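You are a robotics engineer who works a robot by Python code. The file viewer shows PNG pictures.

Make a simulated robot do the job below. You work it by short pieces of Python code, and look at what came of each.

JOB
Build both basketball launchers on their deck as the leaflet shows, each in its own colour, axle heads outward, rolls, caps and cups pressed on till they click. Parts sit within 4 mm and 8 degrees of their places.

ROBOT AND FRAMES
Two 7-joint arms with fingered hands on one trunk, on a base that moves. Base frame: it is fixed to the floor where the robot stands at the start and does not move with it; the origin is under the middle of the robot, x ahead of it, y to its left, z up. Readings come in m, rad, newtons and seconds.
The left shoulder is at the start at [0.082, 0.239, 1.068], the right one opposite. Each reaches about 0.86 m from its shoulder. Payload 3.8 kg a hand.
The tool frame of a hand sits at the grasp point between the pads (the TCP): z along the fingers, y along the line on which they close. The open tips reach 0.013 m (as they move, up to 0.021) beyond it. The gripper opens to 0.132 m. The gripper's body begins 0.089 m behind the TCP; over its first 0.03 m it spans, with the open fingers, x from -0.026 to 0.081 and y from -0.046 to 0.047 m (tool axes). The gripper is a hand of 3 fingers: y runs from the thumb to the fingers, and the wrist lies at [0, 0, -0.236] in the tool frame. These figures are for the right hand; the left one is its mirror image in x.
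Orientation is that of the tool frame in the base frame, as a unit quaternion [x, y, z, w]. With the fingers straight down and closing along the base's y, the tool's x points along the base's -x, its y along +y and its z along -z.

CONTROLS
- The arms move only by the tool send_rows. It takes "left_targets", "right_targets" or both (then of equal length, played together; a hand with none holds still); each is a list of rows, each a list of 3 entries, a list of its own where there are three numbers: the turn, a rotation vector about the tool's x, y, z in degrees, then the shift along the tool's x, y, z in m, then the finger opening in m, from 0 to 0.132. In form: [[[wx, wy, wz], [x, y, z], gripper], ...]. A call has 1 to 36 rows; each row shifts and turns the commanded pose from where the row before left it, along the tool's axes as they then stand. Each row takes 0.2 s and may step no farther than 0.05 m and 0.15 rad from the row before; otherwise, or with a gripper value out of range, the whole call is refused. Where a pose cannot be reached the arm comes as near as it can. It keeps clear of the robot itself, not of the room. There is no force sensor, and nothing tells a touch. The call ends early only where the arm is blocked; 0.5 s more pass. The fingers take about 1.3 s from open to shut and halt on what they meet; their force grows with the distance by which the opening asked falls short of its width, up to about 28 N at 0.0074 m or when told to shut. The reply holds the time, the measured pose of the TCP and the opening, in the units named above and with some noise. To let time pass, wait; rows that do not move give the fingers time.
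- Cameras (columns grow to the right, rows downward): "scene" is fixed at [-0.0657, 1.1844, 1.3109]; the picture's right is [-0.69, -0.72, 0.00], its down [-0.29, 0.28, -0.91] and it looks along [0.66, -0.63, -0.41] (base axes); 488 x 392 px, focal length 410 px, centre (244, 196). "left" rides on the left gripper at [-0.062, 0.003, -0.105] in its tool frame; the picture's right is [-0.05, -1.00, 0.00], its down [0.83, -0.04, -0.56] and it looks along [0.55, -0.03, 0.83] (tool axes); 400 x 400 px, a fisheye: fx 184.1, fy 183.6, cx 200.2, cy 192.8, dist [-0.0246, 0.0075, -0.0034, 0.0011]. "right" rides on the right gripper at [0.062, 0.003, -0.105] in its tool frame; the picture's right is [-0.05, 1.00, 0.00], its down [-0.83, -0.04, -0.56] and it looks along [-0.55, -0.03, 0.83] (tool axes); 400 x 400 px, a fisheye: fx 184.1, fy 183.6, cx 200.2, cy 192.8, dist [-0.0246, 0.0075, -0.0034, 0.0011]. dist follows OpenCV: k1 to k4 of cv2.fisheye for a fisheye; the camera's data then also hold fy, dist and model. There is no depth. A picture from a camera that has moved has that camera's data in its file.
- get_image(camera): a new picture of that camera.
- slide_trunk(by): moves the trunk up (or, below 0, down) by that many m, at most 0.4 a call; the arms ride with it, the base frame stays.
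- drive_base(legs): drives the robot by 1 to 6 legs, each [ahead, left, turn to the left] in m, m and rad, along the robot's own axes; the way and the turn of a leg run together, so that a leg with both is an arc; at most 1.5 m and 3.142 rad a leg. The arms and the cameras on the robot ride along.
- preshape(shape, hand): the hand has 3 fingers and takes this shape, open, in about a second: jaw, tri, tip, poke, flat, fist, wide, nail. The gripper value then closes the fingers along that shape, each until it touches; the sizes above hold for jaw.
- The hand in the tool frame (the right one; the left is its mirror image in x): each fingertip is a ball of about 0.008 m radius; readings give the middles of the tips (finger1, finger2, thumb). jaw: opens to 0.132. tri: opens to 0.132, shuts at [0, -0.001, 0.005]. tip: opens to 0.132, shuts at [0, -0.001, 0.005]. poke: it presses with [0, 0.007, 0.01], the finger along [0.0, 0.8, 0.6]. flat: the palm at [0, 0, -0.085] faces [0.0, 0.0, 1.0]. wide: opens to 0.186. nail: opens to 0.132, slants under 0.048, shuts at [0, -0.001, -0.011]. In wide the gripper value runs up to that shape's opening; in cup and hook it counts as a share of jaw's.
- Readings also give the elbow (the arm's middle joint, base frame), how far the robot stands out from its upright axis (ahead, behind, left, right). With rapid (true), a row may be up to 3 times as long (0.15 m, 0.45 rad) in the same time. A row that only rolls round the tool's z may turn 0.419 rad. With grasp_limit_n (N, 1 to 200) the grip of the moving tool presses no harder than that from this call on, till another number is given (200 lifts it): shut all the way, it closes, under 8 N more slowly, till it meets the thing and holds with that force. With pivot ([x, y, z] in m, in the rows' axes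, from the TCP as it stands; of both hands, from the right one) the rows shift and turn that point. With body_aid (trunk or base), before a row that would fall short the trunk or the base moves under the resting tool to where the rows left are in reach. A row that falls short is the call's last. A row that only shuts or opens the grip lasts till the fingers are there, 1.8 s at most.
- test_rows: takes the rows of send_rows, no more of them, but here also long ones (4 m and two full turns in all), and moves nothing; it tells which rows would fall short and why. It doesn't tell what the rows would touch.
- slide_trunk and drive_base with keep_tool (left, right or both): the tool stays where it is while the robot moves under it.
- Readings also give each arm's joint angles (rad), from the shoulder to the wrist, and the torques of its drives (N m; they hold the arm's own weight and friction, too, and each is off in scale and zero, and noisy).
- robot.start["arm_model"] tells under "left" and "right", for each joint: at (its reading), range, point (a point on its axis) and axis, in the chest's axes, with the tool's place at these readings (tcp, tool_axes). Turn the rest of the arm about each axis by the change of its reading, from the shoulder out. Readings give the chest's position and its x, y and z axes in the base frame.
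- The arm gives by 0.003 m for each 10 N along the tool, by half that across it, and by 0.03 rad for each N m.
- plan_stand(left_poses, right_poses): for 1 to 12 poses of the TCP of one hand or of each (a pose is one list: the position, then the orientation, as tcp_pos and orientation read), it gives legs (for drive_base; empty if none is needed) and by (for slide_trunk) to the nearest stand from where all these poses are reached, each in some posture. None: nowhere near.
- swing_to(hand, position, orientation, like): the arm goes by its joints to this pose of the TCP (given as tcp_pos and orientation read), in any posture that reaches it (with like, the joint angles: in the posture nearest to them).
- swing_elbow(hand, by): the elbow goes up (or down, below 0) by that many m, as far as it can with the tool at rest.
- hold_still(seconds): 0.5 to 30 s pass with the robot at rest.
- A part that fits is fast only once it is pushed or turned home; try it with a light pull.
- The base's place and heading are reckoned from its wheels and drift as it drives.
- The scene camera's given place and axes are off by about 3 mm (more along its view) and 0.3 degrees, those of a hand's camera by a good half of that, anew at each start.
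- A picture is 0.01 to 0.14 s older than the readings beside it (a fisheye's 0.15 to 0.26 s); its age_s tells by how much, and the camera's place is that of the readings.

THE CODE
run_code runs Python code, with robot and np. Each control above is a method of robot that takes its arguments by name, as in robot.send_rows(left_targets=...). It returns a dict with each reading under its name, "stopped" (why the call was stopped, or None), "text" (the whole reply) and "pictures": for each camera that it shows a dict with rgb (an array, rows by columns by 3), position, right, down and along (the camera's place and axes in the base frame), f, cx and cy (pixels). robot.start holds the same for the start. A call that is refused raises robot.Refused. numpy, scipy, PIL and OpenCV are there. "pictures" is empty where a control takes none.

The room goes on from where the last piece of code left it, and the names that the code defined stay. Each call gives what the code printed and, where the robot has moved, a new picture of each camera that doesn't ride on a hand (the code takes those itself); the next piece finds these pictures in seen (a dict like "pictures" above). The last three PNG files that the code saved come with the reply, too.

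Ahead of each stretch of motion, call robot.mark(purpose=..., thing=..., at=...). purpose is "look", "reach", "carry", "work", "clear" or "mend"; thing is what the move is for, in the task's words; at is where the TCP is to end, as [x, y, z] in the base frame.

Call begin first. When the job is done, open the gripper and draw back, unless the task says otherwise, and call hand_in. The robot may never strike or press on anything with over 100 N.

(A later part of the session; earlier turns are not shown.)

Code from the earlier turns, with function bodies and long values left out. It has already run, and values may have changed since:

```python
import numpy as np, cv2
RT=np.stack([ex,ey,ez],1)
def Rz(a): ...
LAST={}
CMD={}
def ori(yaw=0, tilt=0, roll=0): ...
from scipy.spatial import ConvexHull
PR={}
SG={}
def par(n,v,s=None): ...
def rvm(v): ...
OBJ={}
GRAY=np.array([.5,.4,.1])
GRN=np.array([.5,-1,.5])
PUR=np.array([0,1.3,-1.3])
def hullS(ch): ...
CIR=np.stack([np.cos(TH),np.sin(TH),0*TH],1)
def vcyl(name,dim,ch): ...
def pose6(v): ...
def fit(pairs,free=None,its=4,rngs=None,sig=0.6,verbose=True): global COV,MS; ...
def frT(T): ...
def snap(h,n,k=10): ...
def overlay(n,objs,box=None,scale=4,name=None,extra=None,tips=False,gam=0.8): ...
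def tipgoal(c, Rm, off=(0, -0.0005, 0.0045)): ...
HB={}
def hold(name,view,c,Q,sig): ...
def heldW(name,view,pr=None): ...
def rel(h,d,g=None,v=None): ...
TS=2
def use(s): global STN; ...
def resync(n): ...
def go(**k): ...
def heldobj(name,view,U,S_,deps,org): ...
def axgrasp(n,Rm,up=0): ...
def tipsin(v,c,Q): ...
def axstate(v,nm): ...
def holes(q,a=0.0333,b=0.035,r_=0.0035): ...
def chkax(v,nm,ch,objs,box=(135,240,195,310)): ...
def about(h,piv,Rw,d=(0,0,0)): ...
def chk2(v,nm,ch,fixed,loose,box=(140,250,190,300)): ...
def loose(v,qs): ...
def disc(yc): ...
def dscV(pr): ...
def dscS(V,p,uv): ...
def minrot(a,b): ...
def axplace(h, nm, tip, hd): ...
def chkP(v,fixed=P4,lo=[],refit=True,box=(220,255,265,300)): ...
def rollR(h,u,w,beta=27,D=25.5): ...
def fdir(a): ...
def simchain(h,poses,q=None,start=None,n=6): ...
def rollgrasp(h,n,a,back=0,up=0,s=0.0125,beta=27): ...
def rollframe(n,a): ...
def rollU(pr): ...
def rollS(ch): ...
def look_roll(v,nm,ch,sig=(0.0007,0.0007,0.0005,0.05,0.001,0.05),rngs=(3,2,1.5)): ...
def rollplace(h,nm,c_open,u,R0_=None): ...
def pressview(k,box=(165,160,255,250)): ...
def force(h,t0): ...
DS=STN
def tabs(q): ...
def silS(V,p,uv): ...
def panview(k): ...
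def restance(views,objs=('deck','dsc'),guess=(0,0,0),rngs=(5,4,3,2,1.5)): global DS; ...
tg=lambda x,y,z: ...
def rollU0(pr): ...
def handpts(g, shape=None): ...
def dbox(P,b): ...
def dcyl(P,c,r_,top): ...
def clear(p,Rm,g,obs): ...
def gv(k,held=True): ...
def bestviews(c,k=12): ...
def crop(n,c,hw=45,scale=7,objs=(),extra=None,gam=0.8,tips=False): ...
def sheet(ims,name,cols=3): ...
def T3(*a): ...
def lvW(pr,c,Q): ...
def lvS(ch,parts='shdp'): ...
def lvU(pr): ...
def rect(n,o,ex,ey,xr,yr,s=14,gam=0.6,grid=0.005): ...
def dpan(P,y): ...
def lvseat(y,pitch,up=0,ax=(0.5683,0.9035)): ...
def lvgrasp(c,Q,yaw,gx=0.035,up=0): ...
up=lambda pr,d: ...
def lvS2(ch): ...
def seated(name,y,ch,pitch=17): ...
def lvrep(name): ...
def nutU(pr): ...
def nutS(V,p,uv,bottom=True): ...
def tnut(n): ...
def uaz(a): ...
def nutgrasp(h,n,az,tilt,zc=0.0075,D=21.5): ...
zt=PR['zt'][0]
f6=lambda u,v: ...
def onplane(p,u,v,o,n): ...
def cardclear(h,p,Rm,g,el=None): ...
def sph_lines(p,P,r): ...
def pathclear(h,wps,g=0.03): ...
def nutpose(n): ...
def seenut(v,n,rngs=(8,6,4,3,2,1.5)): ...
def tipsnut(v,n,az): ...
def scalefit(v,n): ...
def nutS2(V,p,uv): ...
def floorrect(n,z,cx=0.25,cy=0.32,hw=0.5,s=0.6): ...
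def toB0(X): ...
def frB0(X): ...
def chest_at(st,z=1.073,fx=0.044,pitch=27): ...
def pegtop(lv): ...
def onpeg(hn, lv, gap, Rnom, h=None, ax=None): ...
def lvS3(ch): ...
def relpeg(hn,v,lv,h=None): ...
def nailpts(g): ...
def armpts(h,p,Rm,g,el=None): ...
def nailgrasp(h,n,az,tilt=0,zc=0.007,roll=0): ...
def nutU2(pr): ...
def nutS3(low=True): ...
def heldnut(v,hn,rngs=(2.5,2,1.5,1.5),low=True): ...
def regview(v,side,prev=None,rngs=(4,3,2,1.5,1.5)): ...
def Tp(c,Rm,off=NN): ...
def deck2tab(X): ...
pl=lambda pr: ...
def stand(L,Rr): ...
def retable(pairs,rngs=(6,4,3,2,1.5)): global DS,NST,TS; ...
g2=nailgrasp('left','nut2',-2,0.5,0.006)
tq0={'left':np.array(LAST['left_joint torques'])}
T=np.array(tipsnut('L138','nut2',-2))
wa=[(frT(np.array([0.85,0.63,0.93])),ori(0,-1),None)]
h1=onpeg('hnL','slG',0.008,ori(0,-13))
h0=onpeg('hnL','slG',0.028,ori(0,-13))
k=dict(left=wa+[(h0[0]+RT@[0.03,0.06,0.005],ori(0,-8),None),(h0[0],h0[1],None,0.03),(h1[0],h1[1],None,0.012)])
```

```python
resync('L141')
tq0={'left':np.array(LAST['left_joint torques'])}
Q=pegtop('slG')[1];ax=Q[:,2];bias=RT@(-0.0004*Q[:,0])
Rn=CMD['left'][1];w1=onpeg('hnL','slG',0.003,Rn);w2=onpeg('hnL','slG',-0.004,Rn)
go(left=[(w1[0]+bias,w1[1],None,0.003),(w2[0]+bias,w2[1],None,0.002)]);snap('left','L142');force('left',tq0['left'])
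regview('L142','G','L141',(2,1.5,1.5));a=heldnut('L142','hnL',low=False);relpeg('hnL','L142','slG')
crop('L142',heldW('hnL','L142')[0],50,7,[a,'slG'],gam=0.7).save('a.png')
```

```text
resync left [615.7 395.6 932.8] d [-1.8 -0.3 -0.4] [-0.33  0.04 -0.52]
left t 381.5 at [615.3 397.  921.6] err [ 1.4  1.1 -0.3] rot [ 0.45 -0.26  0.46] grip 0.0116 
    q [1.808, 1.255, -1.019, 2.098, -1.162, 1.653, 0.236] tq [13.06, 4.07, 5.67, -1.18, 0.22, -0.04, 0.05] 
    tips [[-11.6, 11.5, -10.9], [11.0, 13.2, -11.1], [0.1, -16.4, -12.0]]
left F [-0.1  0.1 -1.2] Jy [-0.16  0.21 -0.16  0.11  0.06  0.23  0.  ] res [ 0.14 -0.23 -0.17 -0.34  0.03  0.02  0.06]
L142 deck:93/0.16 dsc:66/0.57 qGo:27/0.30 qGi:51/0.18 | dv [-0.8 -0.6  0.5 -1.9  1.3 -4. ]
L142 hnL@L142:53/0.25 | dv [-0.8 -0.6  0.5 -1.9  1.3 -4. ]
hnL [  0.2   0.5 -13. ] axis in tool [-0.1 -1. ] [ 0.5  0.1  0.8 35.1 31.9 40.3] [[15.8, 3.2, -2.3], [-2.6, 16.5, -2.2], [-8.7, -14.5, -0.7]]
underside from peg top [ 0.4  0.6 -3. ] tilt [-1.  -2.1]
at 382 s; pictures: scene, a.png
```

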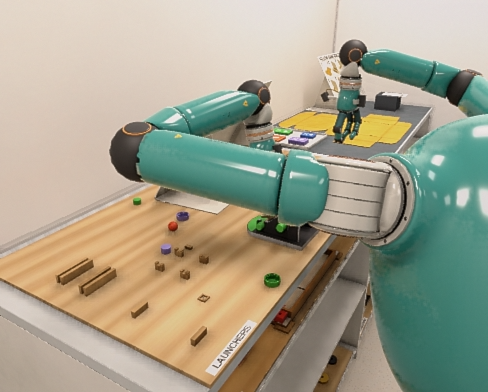

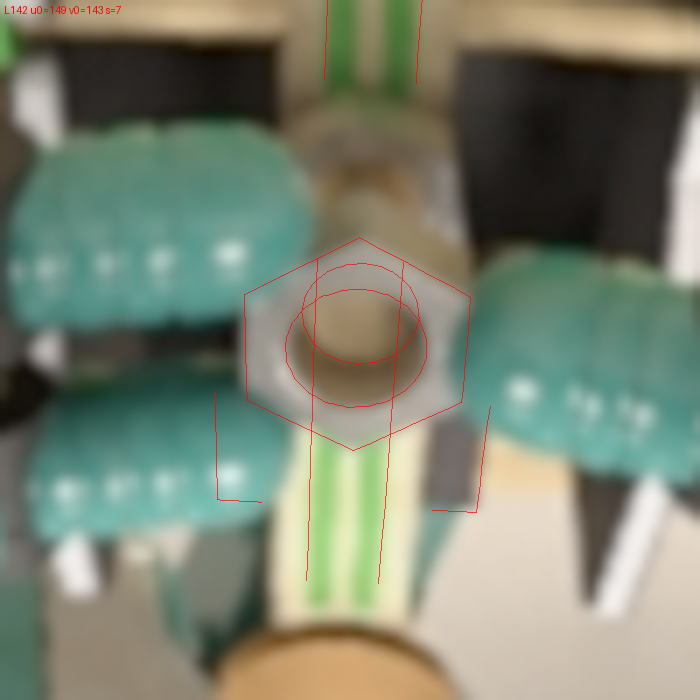

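```python
resync('L142')
go(left=[rel('left',-ax*0.012-Q[:,1]*0.0004,v=0.004)],rest=2,quiet=True);F=force('left',tq0['left'])
ims=[]
if np.linalg.norm(F)<3:
    robot.mark(purpose='clear',thing='last nut',at=(CMD['left'][0]+[0.01,0,0.04]).tolist())
    go(grip={'left':0.024},rest=1,quiet=True)
    go(left=[rel('left',ax*0.036,0.029,0.012)]);snap('left','L143');regview('L143','G','L142',(3,2,1.5))
    ims.append(crop('L143',pegtop('slG')[0],50,6,['slGn'],gam=0.7))
    snap('scene','S143');ims.append(crop('S143',pegtop('slG')[0],25,12,[],gam=0.7))
    sheet(ims,'a.png',2)
print(PR['dcap'],PR['dcup'],PR['rball']);bestviews([0.764,0.6,0.867],8)
use(TS)
sheet([crop(n,np.r_[PR[o],0.866],20,9,[o]) for n,o in(('L128','capP'),('R88','capP'),('R89','capP'),('S143','capP'),('L70','capG'),('L69','capG'),('L113','capG'),('S143','capG'))],'b.png',4)
```

```text
resync left [614.5 396.5 922.4] d [0.6 0.6 0.6] [ 0.37 -0.13  0.19]
left F [-0.3  0.  -0.6] Jy [-0.16  0.21 -0.18  0.12  0.06  0.23  0.  ] res [ 0.26 -0.35 -0.07  0.01 -0.02  0.03  0.02]
left t 385.9 at [621.  395.2 945.5] err [ 0.1 -1.2 -0.1] rot [ 0.08 -0.13  0.27] grip 0.0278 
    q [1.843, 1.258, -1.007, 2.058, -1.122, 1.691, 0.218] tq [13.05, 3.68, 5.46, -1.14, 0.2, -0.02, 0.02] 
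    tips [[-11.9, 22.6, -11.1], [11.8, 21.8, -11.1], [0.0, -22.9, -11.4]]
L143 deck:102/0.15 dsc:70/0.45 qGo:30/0.30 qGi:44/0.14 | dv [-0.1  0.1  0.7  1.6  0.2 -7.1]
[0.0097 0.0136] [0.0147 0.0116] [0.0115]
(np.float64(0.122), 'R90', 17, [200.0, 246.0], [0.72, 0.59, 0.98], 2)
(np.float64(0.123), 'R89', 17, [201.0, 246.0], [0.72, 0.59, 0.98], 2)
(np.float64(0.143), 'R88', 9, [200.0, 223.0], [0.71, 0.57, 1.0], 2)
(np.float64(0.15), 'L25', 40, [83.0, 146.0], [0.68, 0.56, 0.98], 2)
(np.float64(0.153), 'L24', 40, [84.0, 142.0], [0.68, 0.56, 0.99], 2)
(np.float64(0.158), 'L57', 14, [181.0, 233.0], [0.71, 0.52, 0.99], 2)
(np.float64(0.158), 'L58', 14, [180.0, 233.0], [0.71, 0.52, 0.99], 2)
(np.float64(0.17), 'L56', 11, [183.0, 222.0], [0.71, 0.53, 1.01], 2)
at 386 s; pictures: scene, a.png, b.png
```

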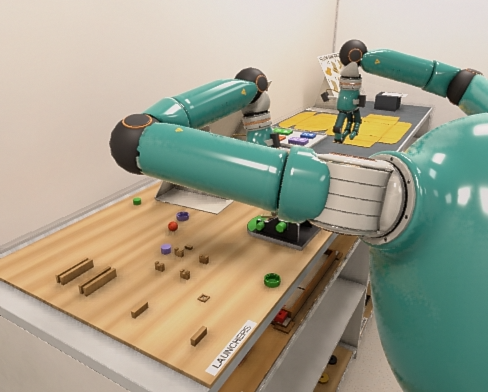

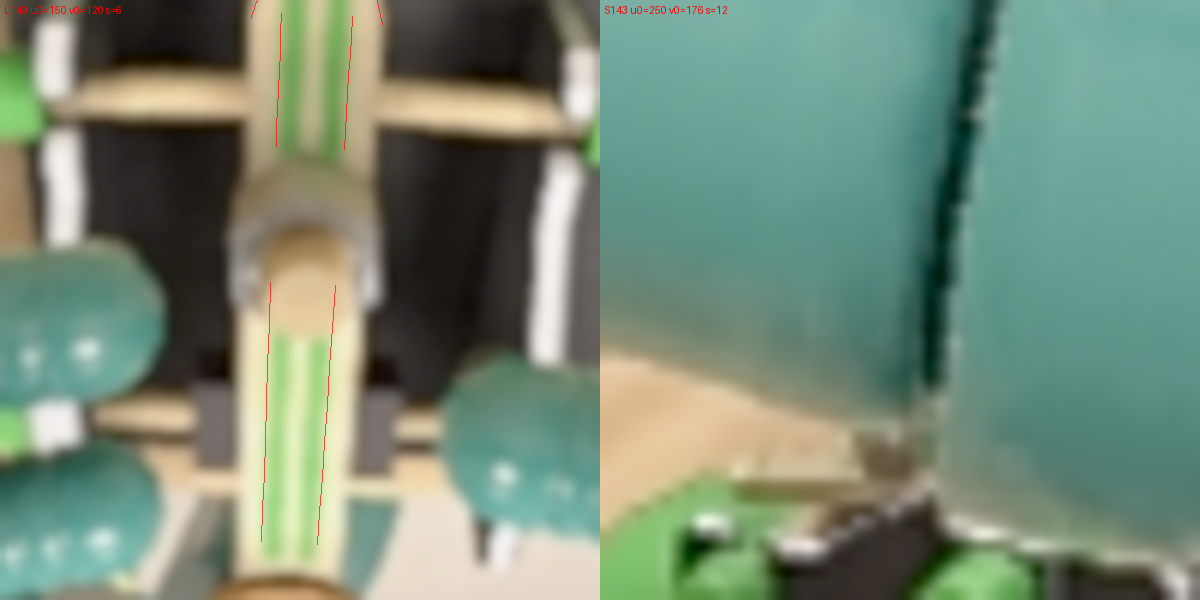

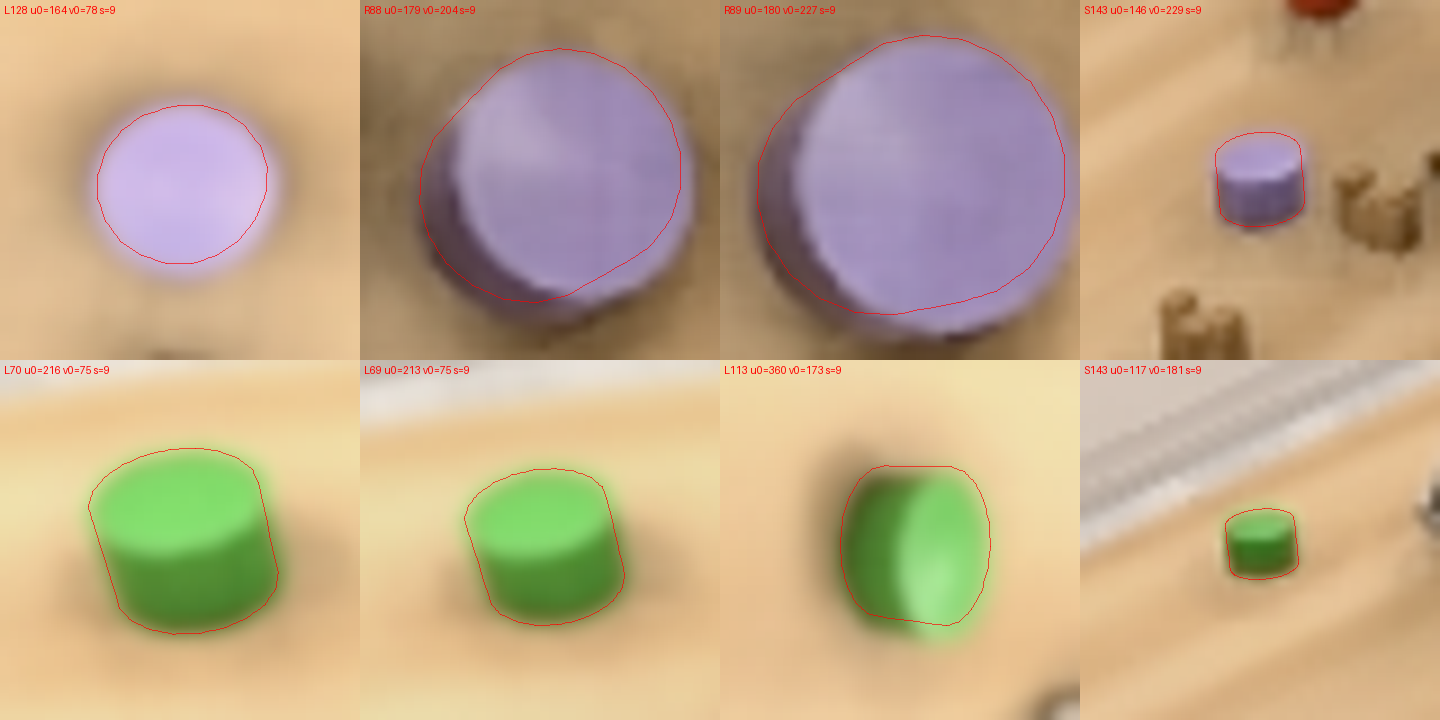

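```python
use(TS)
for n,ch,vs in(('capP',PUR,['L128','R88','R89','L56','L57','S143','S100']),('capG',GRN,['L70','L69','L4','S143','S100'])):
    par('d'+n,[0.01,0.0133],0.002);vcyl(n,'d'+n,ch);par(n,PR[n],0.003)
    fit([(v,n) for v in vs],free=lambda m:m in(n,'d'+n),its=4,rngs=[3,2,1.5,1.5]);print(n,PR[n],PR['d'+n])
def cylgrasp(h,n,az,tilt=0,roll=0,zc=0.0075,y=0.0025):
    Rm=ori(az+(0 if h=='left' else 180),tilt,roll);return tipgoal(np.r_[PR[n][:2],zt+zc],Rm,[0,y,-0.0113]),Rm
gc=cylgrasp('left','capP',-10)
robot.mark(purpose='reach',thing='purple cap',at=gc[0].tolist())
k=dict(left=[(frT(np.array([0.64,0.43,0.958])),ori(-2,-10),None,0.03),(gc[0]+RT@[-0.015,-0.02,0.058],gc[1],0.03),(gc[0]+[0,0,0.022],gc[1],0.03,0.016)]);pathclear('left',k['left'])
def seecyl(v,n,rngs=(6,4,3,2,1.5)):
    par(n,PR[n],0.004);fit([(v,n)],free=lambda m:m==n,its=len(rngs),rngs=rngs);print(n,np.round(PR[n],4))
def tipscyl(v,n,az): return tipsin(v,np.r_[PR[n][:2],zt],Rz(az))
if go(test=True,**k):
    go(**k);snap('left','L144');seecyl('L144','capP');print(tipscyl('L144','capP',-10))
    crop('L144',np.r_[PR['capP'],0.87],100,5,['capP'],tips=True).save('a.png')
```

```text
L128 capP:22/0.38 | dv [ 0.   0.  -0.1  0.8  0.6  0.3]
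R88 capP:24/0.29 | dv [-0.7  0.4  0.1  1.2  1.   0.4]
R89 capP:24/0.24 | dv [-0.5  0.6 -0.4  0.7  1.2  0.2]
L56 capP:26/0.16 | dv [-1.   0.3  0.6  0.6 -0.1  0.7]
L57 capP:26/0.32 | dv [-0.2 -0.5 -0.6 -0.5  0.5 -0.6]
S143 capP:24/0.16 | dv [0. 0. 0. 0. 0. 0.]
S100 capP:24/0.17 | dv [0. 0. 0. 0. 0. 0.]
capP [0.764  0.5993] [0.0106 0.0133]
L70 capG:26/0.15 | dv [ 0.5  1.1 -0.   2.5 -0.9  1.9]
L69 capG:26/0.15 | dv [0.5 0.4 0.  1.8 0.6 0.8]
L4 capG:22/0.29 | dv [ 0.9 -2.8  1.7  0.1 -0.3 -1.6]
S143 capG:22/0.16 | dv [0. 0. 0. 0. 0. 0.]
S100 capG:22/0.14 | dv [0. 0. 0. 0. 0. 0.]
capG [0.9827 0.4559] [0.0099 0.0131]
left card clearance/part/elbow z [(90.0, 62, 1.122), (87.7, 62, 1.133), (143.1, 63, 1.159)]
13 rows: ['every row is in reach']
left t 388.6 at [763.7 595.3 877.1] err [ 0.1 -1.5 -0.8] rot [-0.05 -0.22 -0.12] grip 0.0296 
    q [1.426, 1.871, -0.993, 2.072, -1.36, 1.4, -0.604] tq [7.15, 7.94, 5.79, -1.18, -0.01, -0.09, 0.03] 
    tips [[-11.6, 23.2, -10.8], [11.8, 22.7, -11.7], [0.1, -23.9, -12.6]]
L144 capP:23/0.22 | dv [0. 0. 0. 0. 0. 0.]
capP [0.7643 0.5981]
[[ 11.5  20.   28.7]
 [-11.9  19.6  29.5]
 [ -0.3 -27.1  30.5]]
at 389 s; pictures: scene, a.png
```

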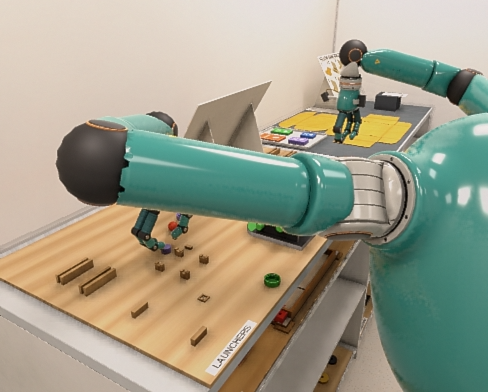

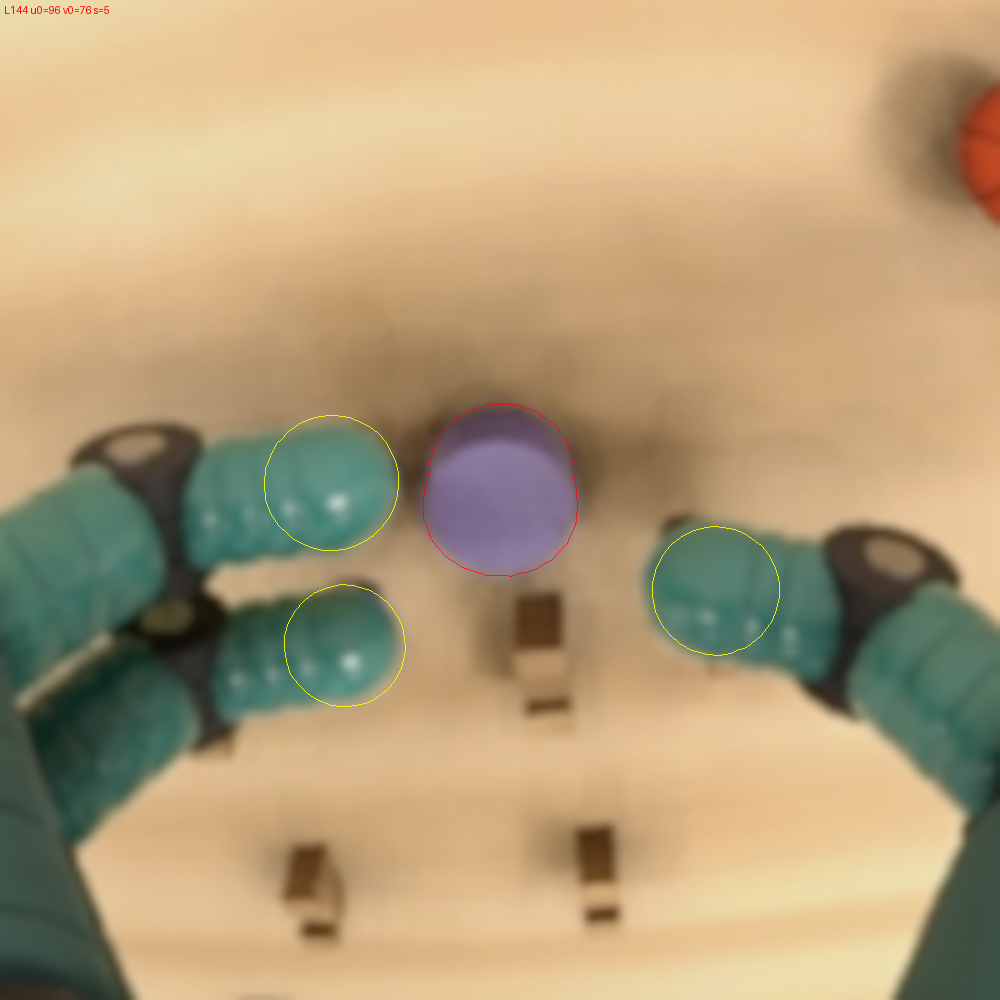

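```python
resync('L144')
gc=cylgrasp('left','capP',-10,zc=0.0088,y=0.002)
go(left=[(gc[0]+[0,0,0.008],gc[1],None,0.008),(gc[0],gc[1],None,0.004)]);snap('left','L145');seecyl('L145','capP',(3,2,1.5));T=tipscyl('L145','capP',-10);print(T)
def capU(d):
    def f(pr):
        r_,h=pr[d];return np.vstack([CIR*r_,CIR*r_-[0,0,h],[[0,0,-h/2]]])
    return f
def cylpose(n,d): return np.r_[PR[n][:2],zt+PR[d][1]],np.eye(3)
def heldcyl(v,hn,d,ch,rngs=(3,2,1.5,1.5)):
    S_=hullS(ch);S_.chroma=True;o=heldobj(hn,v,capU(d),S_,[d],np.zeros(3))
    fit([(v,o)],free=lambda m:m==hn,its=len(rngs),rngs=rngs)
    Qh=HB[hn]@rvm(PR[hn][3:]);print(hn,np.round(PR[hn][:3]*1000,1),'axis in tool',np.round(np.degrees(Qh[:2,2]),1),np.round(COV[hn]*1000,1),tipsin(v,*heldW(hn,v)).tolist());return o
if T[:,2].max()<11 and abs(T[:,0].mean())<2.5:
    hold('hc','L145',*cylpose('capP','dcapP'),[0.002,0.002,0.0006,0.04,0.04,0.001])
    go(grip={'left':0.0},grasp_limit_n=5,rest=1)
    robot.mark(purpose='carry',thing='purple cap',at=(CMD['left'][0]+[0,0,0.03]).tolist())
    go(left=[rel('left',[0,0,0.03],v=0.01)]);snap('left','L146')
    a=heldcyl('L146','hc','dcapP',PUR)
    sheet([crop('L145',np.r_[PR['capP'],0.87],45,8,['capP'],tips=True,gam=0.7),crop('L146',heldW('hc','L146')[0],45,8,[a],gam=0.7)],'a.png',2)
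```

```text
resync left [763.7 595.  877.6] d [ 0.1 -1.8 -0.3] [-0.05 -0.2  -0.09]
left t 390.4 at [764.2 597.6 856.9] err [ 0.2  1.4 -0.3] rot [-0.05 -0.22 -0.  ] grip 0.0296 
    q [1.388, 1.859, -1.014, 2.077, -1.395, 1.349, -0.599] tq [7.01, 8.12, 5.88, -1.42, 0.09, -0.04, -0.05] 
    tips [[-11.6, 23.2, -10.8], [11.8, 22.7, -11.7], [0.1, -23.9, -12.6]]
L145 capP:34/0.23 | dv [0. 0. 0. 0. 0. 0.]
capP [0.7642 0.5988]
[[ 11.6  21.2   7.8]
 [-11.8  20.7   8.6]
 [ -0.1 -25.9   9.5]]
left t 391.9 at [764.4 597.8 856.9] err [ 0.4  1.7 -0.3] rot [-0.05 -0.22 -0.  ] grip 0.0125 
    q [1.388, 1.859, -1.014, 2.077, -1.395, 1.349, -0.599] tq [7.42, 7.75, 5.98, -1.15, 0.03, -0.01, 0.0] 
    tips [[-11.5, 12.8, -10.4], [12.3, 12.9, -11.1], [0.7, -17.7, -12.8]]
left t 393.5 at [765.2 597.4 888.2] err [1.2 1.2 1. ] rot [-0.05 -0.22 -0.  ] grip 0.0121 
    q [1.428, 1.876, -0.965, 2.061, -1.342, 1.428, -0.613] tq [7.4, 7.21, 5.85, -1.75, 0.01, -0.08, 0.03] 
    tips [[-11.5, 12.8, -10.4], [12.3, 12.9, -11.1], [-0.6, -16.7, -11.9]]
L146 hc@L146:18/0.23 | dv [0. 0. 0. 0. 0. 0.]
hc [  0.5   0.6 -16.3] axis in tool [-0.3  0.1] [ 0.5  0.4  0.5 36.4 39.2  1. ] [[14.0, 9.9, -5.9], [-9.4, 14.2, -5.3], [-1.9, -17.2, -4.5]]
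at 394 s; pictures: scene, a.png
```

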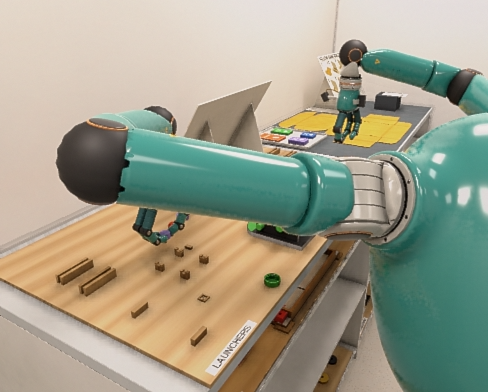

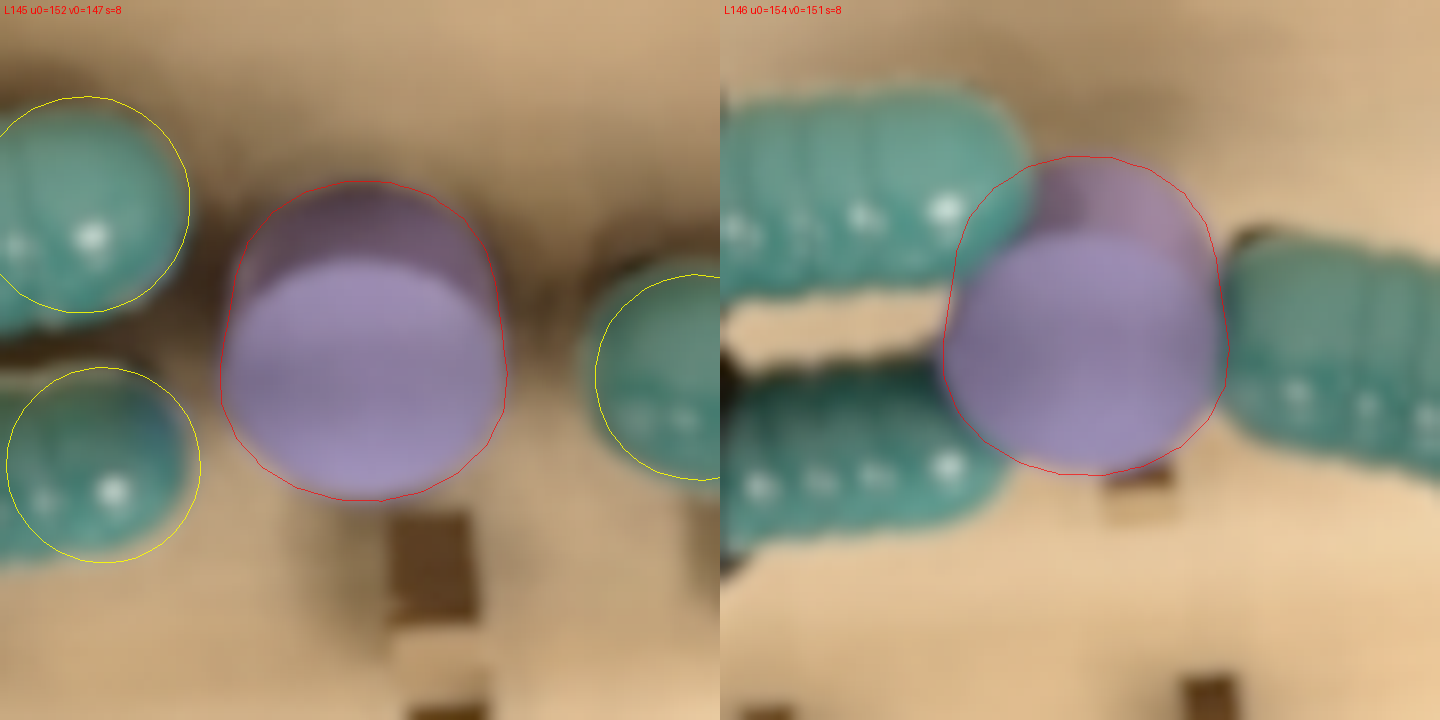

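```python
resync('L146')
use(TS);wa=[(frT(np.array([0.72,0.54,0.945])),ori(-7,-2),None),(frT(np.array([0.67,0.44,0.968])),ori(-3,-5),None)]
use(DS);hP=PR['dcapP'][1]
h1=onpeg('hc','slP',0.007,ori(0,-15),hP);h0=onpeg('hc','slP',0.027,ori(0,-15),hP)
robot.mark(purpose='carry',thing='purple cap',at=h1[0].tolist())
k=dict(left=wa+[(h0[0]+RT@[0,0.01,0],h0[1],None),(h1[0],h1[1],None,0.012)])
use(TS);pathclear('left',k['left']);use(DS)
if go(test=True,**k):
    go(**k);snap('left','L147');regview('L147','P','L136')
    SG['hc'][0][:]=PR['hc'];SG['hc'][1][:3]=0.0005
    a=heldcyl('L147','hc','dcapP',PUR,(1.5,1.5));relpeg('hc','L147','slP',hP)
    SG['slP'][0][:]=PR['slP'];fit([('L147','slPn')],free=lambda n:n=='slP',its=3,rngs=[2,1.5,1.5]);lvrep('slP');relpeg('hc','L147','slP',hP)
    overlay('L147',[a,'slP','deck','dsc','qPo','qPi'],(110,90,290,270),6,'a.png',gam=0.7)
```

```text
resync left [764.7 597.4 888.2] d [0.8 1.2 1. ] [-0.02 -0.19 -0.01]
left card clearance/part/elbow z [(119.5, 59, 1.149), (70.2, 61, 1.129), (63.3, 72, 1.11), (68.8, 75, 1.1)]
17 rows: ['every row is in reach']
left t 397.0 at [616.1 183.2 933.1] err [-1.2 -0.7  1.1] rot [0.02 0.3  0.04] grip 0.0116 
    q [2.016, 0.595, -1.124, 1.344, -1.3, 1.735, 0.168] tq [18.08, 4.32, 6.13, 0.03, 0.24, -0.1, -0.01] 
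    tips [[-11.9, 12.8, -12.3], [12.0, 11.8, -11.3], [-0.6, -16.7, -11.9]]
L147 deck:97/0.25 dsc:65/0.43 qPo:50/0.28 qPi:28/0.30 | dv [-0.9 -1.6 -1.2  1.7  0.2 -4.6]
L147 hc@L147:14/0.22 | dv [-0.9 -1.6 -1.2  1.7  0.2 -4.6]
hc [  0.7   0.4 -16.5] axis in tool [-0.8  0.1] [ 0.3  0.3  0.4 34.7 35.2  1. ] [[14.6, 10.0, -4.0], [-9.1, 13.2, -5.4], [-1.7, -17.1, -4.7]]
underside from peg top [-2.5 -0.9  6.4] tilt [ 0.7 -0.1]
L147 slPn:43/0.11 | dv [-0.9 -1.6 -1.2  1.7  0.2 -4.6]
slP axle pt [0.569  0.185  0.9024] angles [ 0.8 15.1 -0.1] peg top [0.6158 0.1845 0.9283] dish [0.5267 0.1848 0.9217]
underside from peg top [-2.7 -0.9  6.4] tilt [ 0.7 -0.1]
at 397 s; pictures: scene, a.png
```

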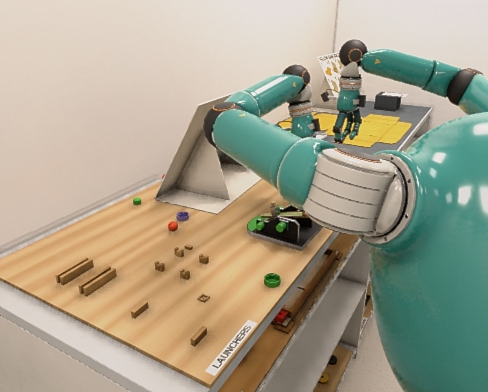

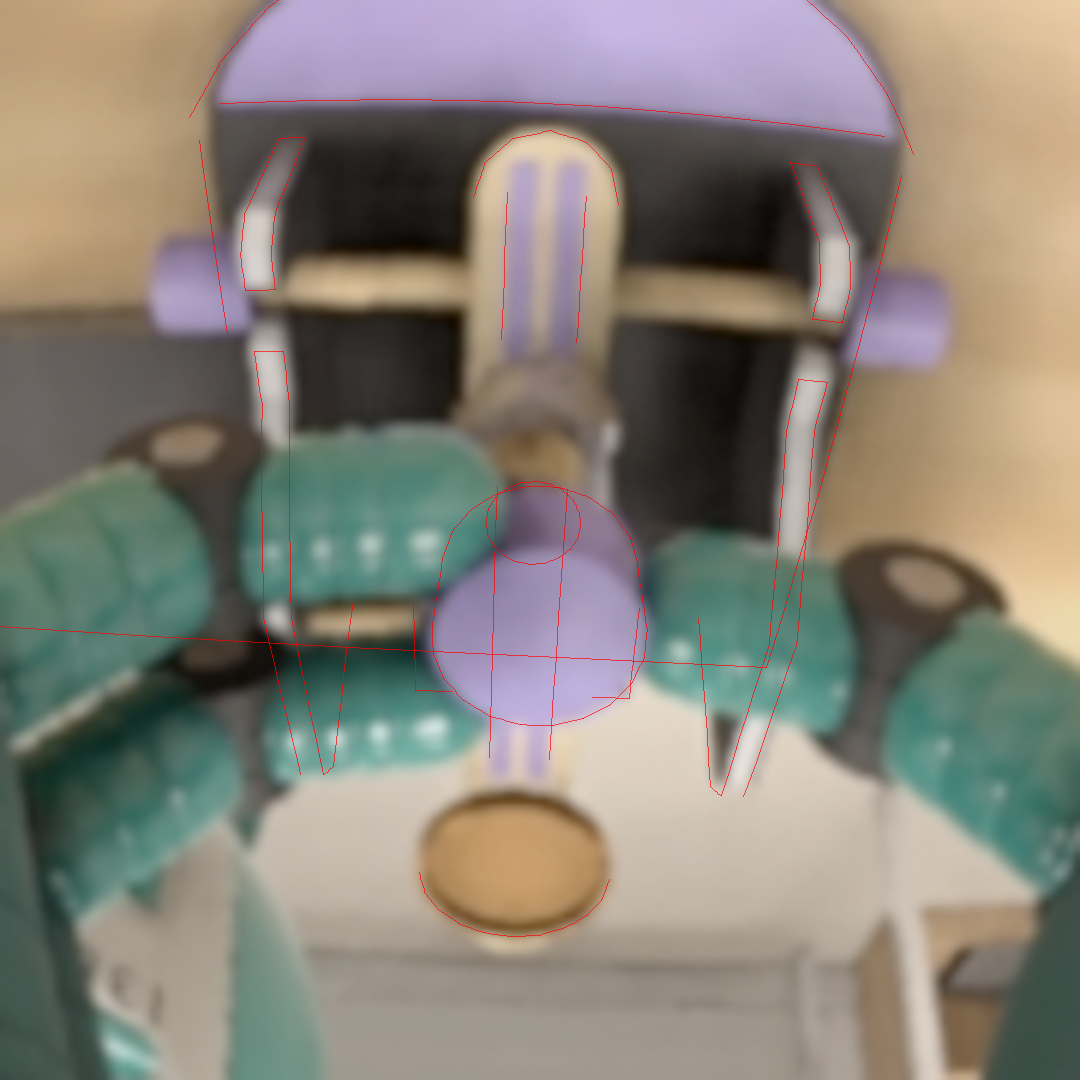

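```python
resync('L147')
tq0={'left':np.array(LAST['left_joint torques'])}
Q=pegtop('slP')[1];ax=Q[:,2];bias=RT@(-0.0005*Q[:,0])
Rn=CMD['left'][1];w1=onpeg('hc','slP',0.0012,Rn,hP)
go(left=[(w1[0]+bias,w1[1],None,0.003)]);snap('left','L148');force('left',tq0['left'])
regview('L148','P','L147',(2,1.5,1.5));a=heldcyl('L148','hc','dcapP',PUR,(1.5,1.5));fit([('L148','slPn')],free=lambda n:n=='slP',its=2,rngs=[1.5,1.5]);relpeg('hc','L148','slP',hP)
```

```text
resync left [614.9 183.1 931.8] d [-2.4 -0.7 -0.2] [ 0.07  0.26 -0.27]
left t 397.9 at [619.1 184.7 926.7] err [3.5 0.6 0.5] rot [-0.08  0.06  0.17] grip 0.0116 
    q [2.009, 0.6, -1.131, 1.358, -1.316, 1.723, 0.171] tq [18.53, 4.29, 6.2, -0.21, 0.3, -0.01, 0.0] 
    tips [[-11.9, 12.8, -12.3], [12.0, 11.8, -11.3], [-0.6, -16.7, -11.9]]
left F [0.  0.3 0.8] Jy [-0.16  0.2  -0.16  0.06  0.04  0.23  0.  ] res [ 0.17 -0.2  -0.12 -0.25  0.01  0.01  0.01]
L148 deck:100/0.26 dsc:66/0.40 qPo:54/0.26 qPi:27/0.35 | dv [-1.5 -1.6 -1.2  1.5  1.1 -4.2]
L148 hc@L148:14/0.21 | dv [-1.5 -1.6 -1.2  1.5  1.1 -4.2]
hc [  0.7   0.4 -16.6] axis in tool [-0.8  0.3] [ 0.3  0.3  0.4 34.5 35.3  1. ] [[14.6, 10.1, -4.1], [-9.1, 13.2, -5.4], [-1.6, -17.0, -4.8]]
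L148 slPn:50/0.12 | dv [-1.5 -1.6 -1.2  1.5  1.1 -4.2]
underside from peg top [ 0.6 -0.7  1.1] tilt [-0.   0.2]
at 398 s; pictures: scene
```

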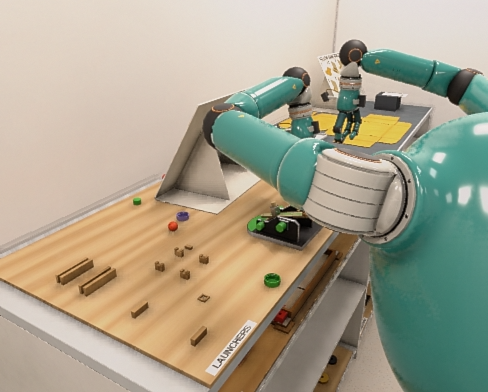

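```python
resync('L148')
def capstep(d,v,prev,lv='slP',dm='dcapP',ch=PUR,side='P',sp=0.002):
    go(left=[rel('left',Q@np.array(d),v=sp)],quiet=True);snap('left',v);F=force('left',tq0['left'])
    regview(v,side,prev,(2,1.5,1.5));SG['hc'][1][:3]=0.001;a=heldcyl(v,'hc',dm,ch,(2,1.5,1.5));relpeg('hc',v,lv,PR[dm][1]);print('F axial %.1f'%(F@ax));return a
a=capstep([-0.0004,0.0006,-0.006],'L149','L148')
crop('L149',heldW('hc','L149')[0],60,7,[a,'slPn'],gam=0.7).save('a.png')
```

```text
resync left [616.7 183.5 925.8] d [ 1.  -0.5 -0.4] [ 0.01  0.08 -0.04]
left F [ 0.1 -0.3 -1.2] Jy [-0.16  0.2  -0.16  0.06  0.04  0.23  0.  ] res [ 0.16 -0.69  0.05 -0.39 -0.03  0.06 -0.03]
L149 deck:90/0.25 dsc:65/0.46 qPo:54/0.34 qPi:29/0.40 | dv [-1.1 -2.1 -1.   1.3  0.8 -3.1]
L149 hc@L149:14/0.26 | dv [-1.1 -2.1 -1.   1.3  0.8 -3.1]
hc [  1.2   0.  -17.3] axis in tool [-0.7  0.6] [ 0.5  0.4  0.7 37.  38.5  1. ] [[15.1, 9.0, -5.8], [-9.3, 12.3, -5.7], [-2.0, -16.1, -5.6]]
underside from peg top [-0.7 -0.1 -4. ] tilt [-0.1  0.4]
F axial -1.1
at 399 s; pictures: scene, a.png
```

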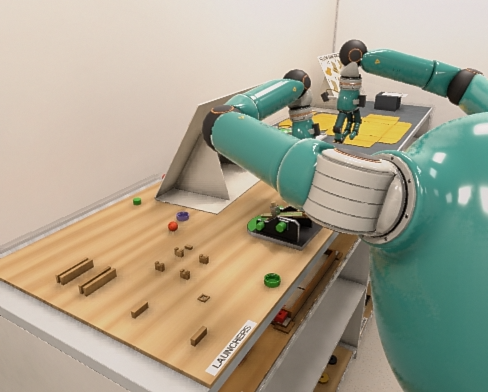

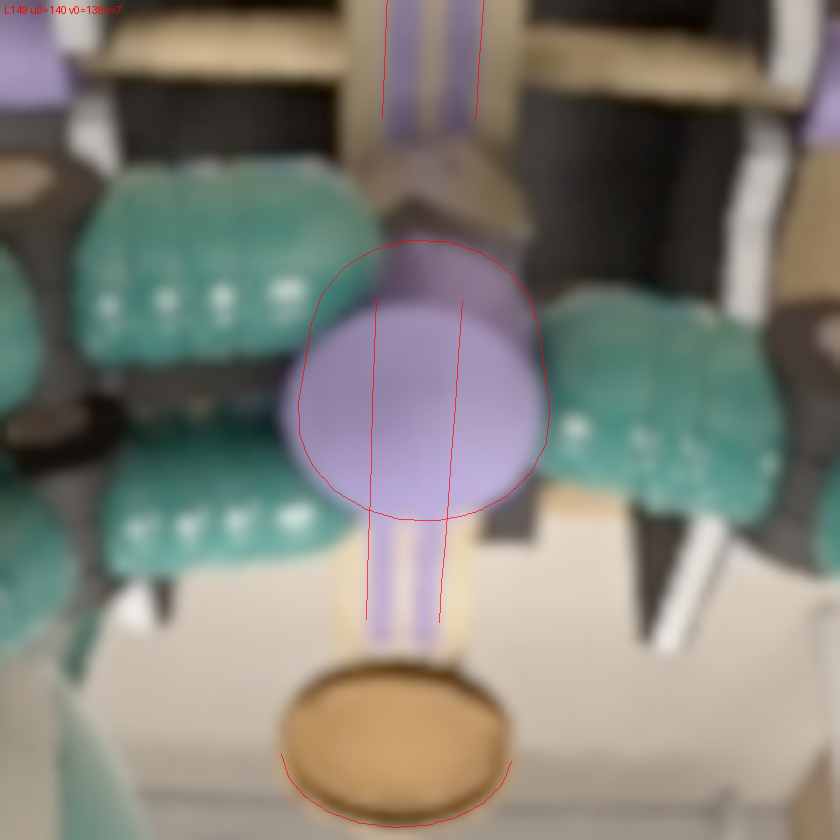

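```python
def capwire(hn,v,dm):
    c,Qh=heldW(hn,v);V=capU(dm)(PR)@Qh.T+c;return [V[list(range(20))+[0]],V[list(range(20,40))+[20]]]
sheet([overlay(v,[],(170,150,230,220),9,gam=0.7,extra=capwire('hc',v,'dcapP')) for v in('L146','L148','L149')],'a.png',3)
```

```text
at 399 s; pictures: a.png
```

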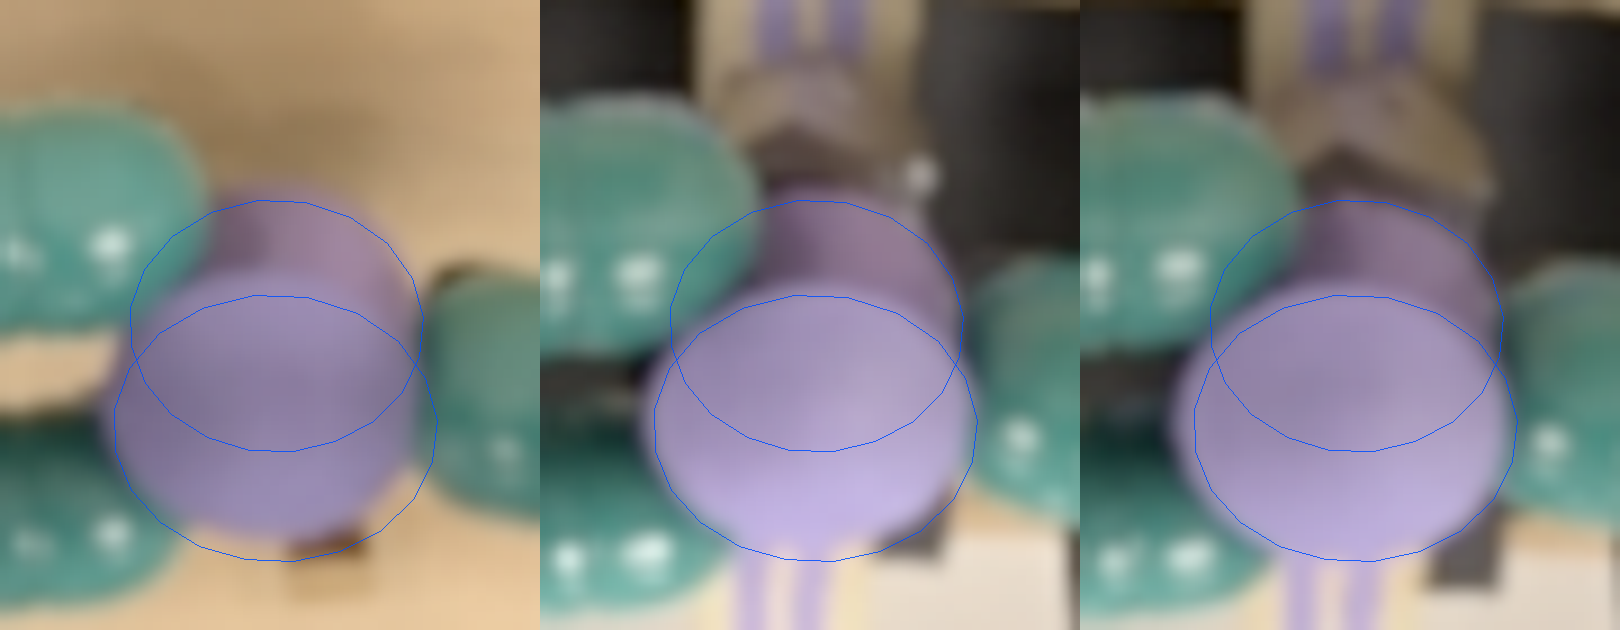

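```python
a=capstep([0.0002,0,-0.003],'L150','L149',sp=0.0015)
sheet([overlay(v,[],(170,150,230,220),9,gam=0.7,extra=capwire('hc',v,'dcapP')) for v in('L148','L149','L150')],'a.png',3)
```

```text
left F [ 0.5  0.1 -0.4] Jy [-0.16  0.2  -0.16  0.06  0.04  0.23  0.  ] res [ 0.24 -0.2  -0.17 -0.25  0.01  0.01 -0.02]
L150 deck:96/0.28 dsc:71/0.55 qPo:59/0.40 qPi:35/0.42 | dv [-1.4 -1.8 -0.4  0.1 -0.5 -4.8]
L150 hc@L150:13/0.26 | dv [-1.4 -1.8 -0.4  0.1 -0.5 -4.8]
hc [  1.   -0.1 -17.4] axis in tool [-0.6  0.4] [ 0.6  0.5  0.7 38.  38.5  1. ] [[14.9, 9.2, -5.8], [-9.4, 12.5, -5.7], [-1.7, -15.4, -5.3]]
underside from peg top [-0.5 -0.5 -7.5] tilt [-0.2  0.4]
F axial -0.3
at 401 s; pictures: scene, a.png
```

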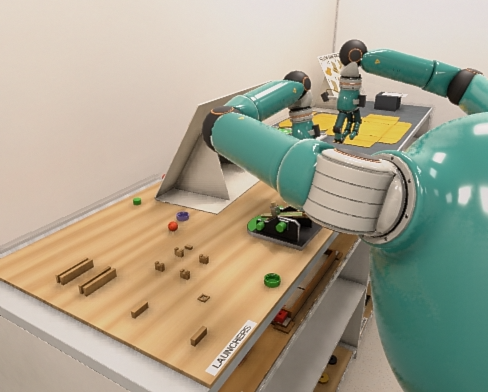

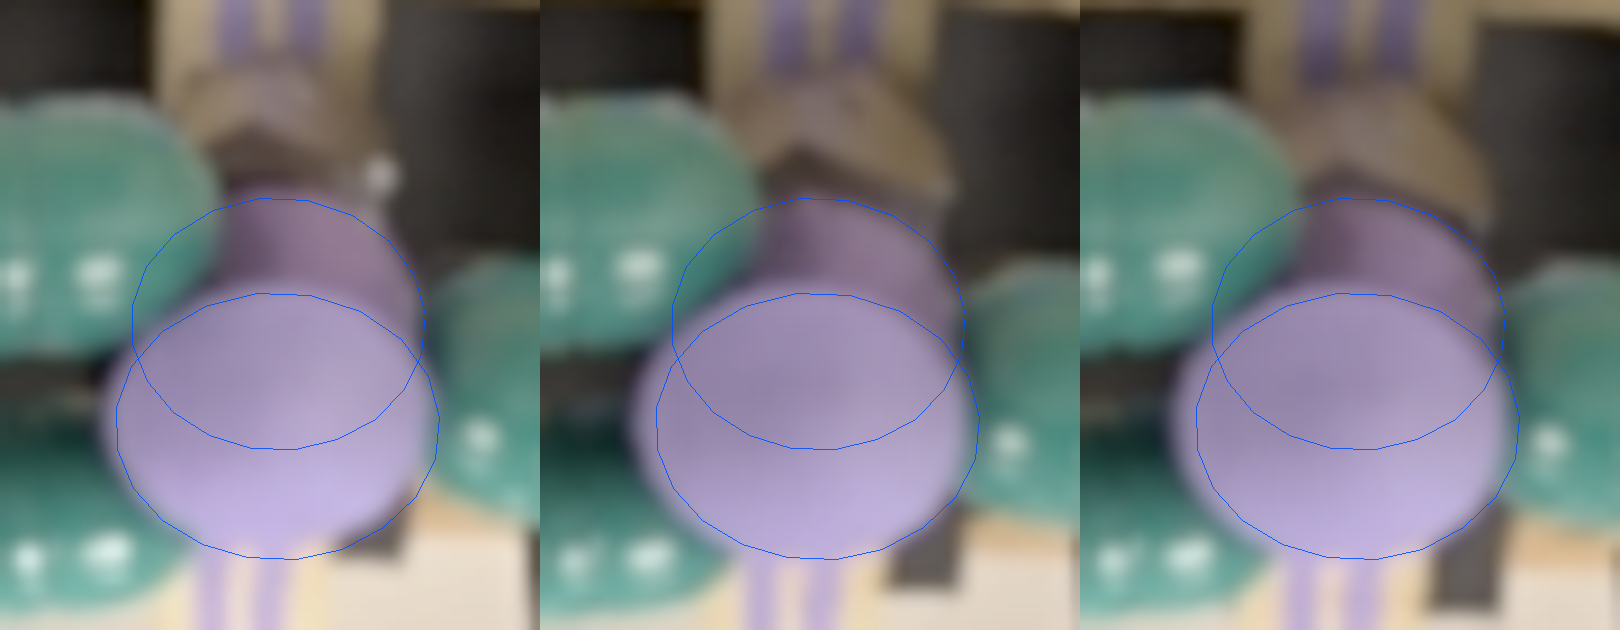

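```python
resync('L150')
robot.mark(purpose='work',thing='purple cap',at=(CMD['left'][0]+RT@(ax*0.008)).tolist())
go(grip={'left':0.023},rest=0,quiet=True)
go(left=[rel('left',ax*0.017,None,0.008)]);snap('left','L151');snap('right','R151');regview('L151','P','L150',(2,1.5,1.5));regview('R151','P','R128',(2,1.5,1.5))
def capseat(name,lv,dm,ch,z0=0.004):
    par(name,[0,0,z0],[0.0005,0.0005,0.005])
    def V(pr):
        c,Qq=pose6(pr[lv]);t=c+Qq@[pr['lvd'][4],0,pr['lvd'][6]];U=capU(dm)(pr);return (np.vstack([U,[[0,0,0]]])+pr[name])@Qq.T+t
    def S_(V,p,uv):
        h=ConvexHull(uv[:40]).vertices;out=[(h[i],h[(i+1)%len(h)],40,ch) for i in range(len(h)) if h[i]<20 or h[(i+1)%len(h)]<20]
        hs=set(h.tolist());out+=[(i,(i+1)%20,41,-np.array(GRAY)) for i in range(20) if i not in hs and (i+1)%20 not in hs]
        return out
    S_.chroma=True;OBJ[name]=([name,lv,'lvd',dm],V,S_)
capseat('kP','slP','dcapP',PUR)
fit([('R151','slPn')],free=lambda n:n=='v_R151',its=2,rngs=[1.5,1.5])
fit([('L151','kP'),('R151','kP')],free=lambda n:n=='kP',its=4,rngs=[3,2,1.5,1.5]);print(np.round(PR['kP']*1000,1),np.round(COV['kP']*1000,2))
t=pegtop('slP')[0];sheet([crop('L151',t,40,9,['kP'],gam=0.7),crop('R151',t,30,12,['kP','slPn'],gam=0.7)],'a.png',2)
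```

```text
resync left [613.5 184.4 917. ] d [-0.7  0.1 -0.2] [-0.08 -0.05 -0.04]
left t 403.2 at [620.3 186.4 935.5] err [2.4 2.3 2.1] rot [-0.01  0.03  0.25] grip 0.0218 
    q [2.019, 0.604, -1.124, 1.353, -1.307, 1.735, 0.168] tq [18.61, 4.08, 6.09, 0.06, 0.24, -0.09, -0.02] 
    tips [[-12.3, 18.8, -10.5], [11.2, 19.2, -11.0], [-0.5, -20.0, -12.3]]
L151 deck:102/0.30 dsc:67/0.42 qPo:48/0.23 qPi:24/0.22 | dv [-1.3 -2.4 -1.8 -1.3 -0.6 -5.7]
R151 deck:50/0.12 dsc:25/0.36 qPo:51/0.28 qPi:31/0.26 | dv [-2.7  1.4 -1.1 -5.3  0.1  0. ]
R151 slPn:50/0.15 | dv [-1.  -0.6 -0.4 -0.8 -0.5  3.2]
L151 kP:13/0.09 | dv [-1.3 -2.4 -1.8 -1.3 -0.6 -5.7]
[0.1 0.1 3.6] [0.41 0.2  0.82]
at 403 s; pictures: scene, a.png
```

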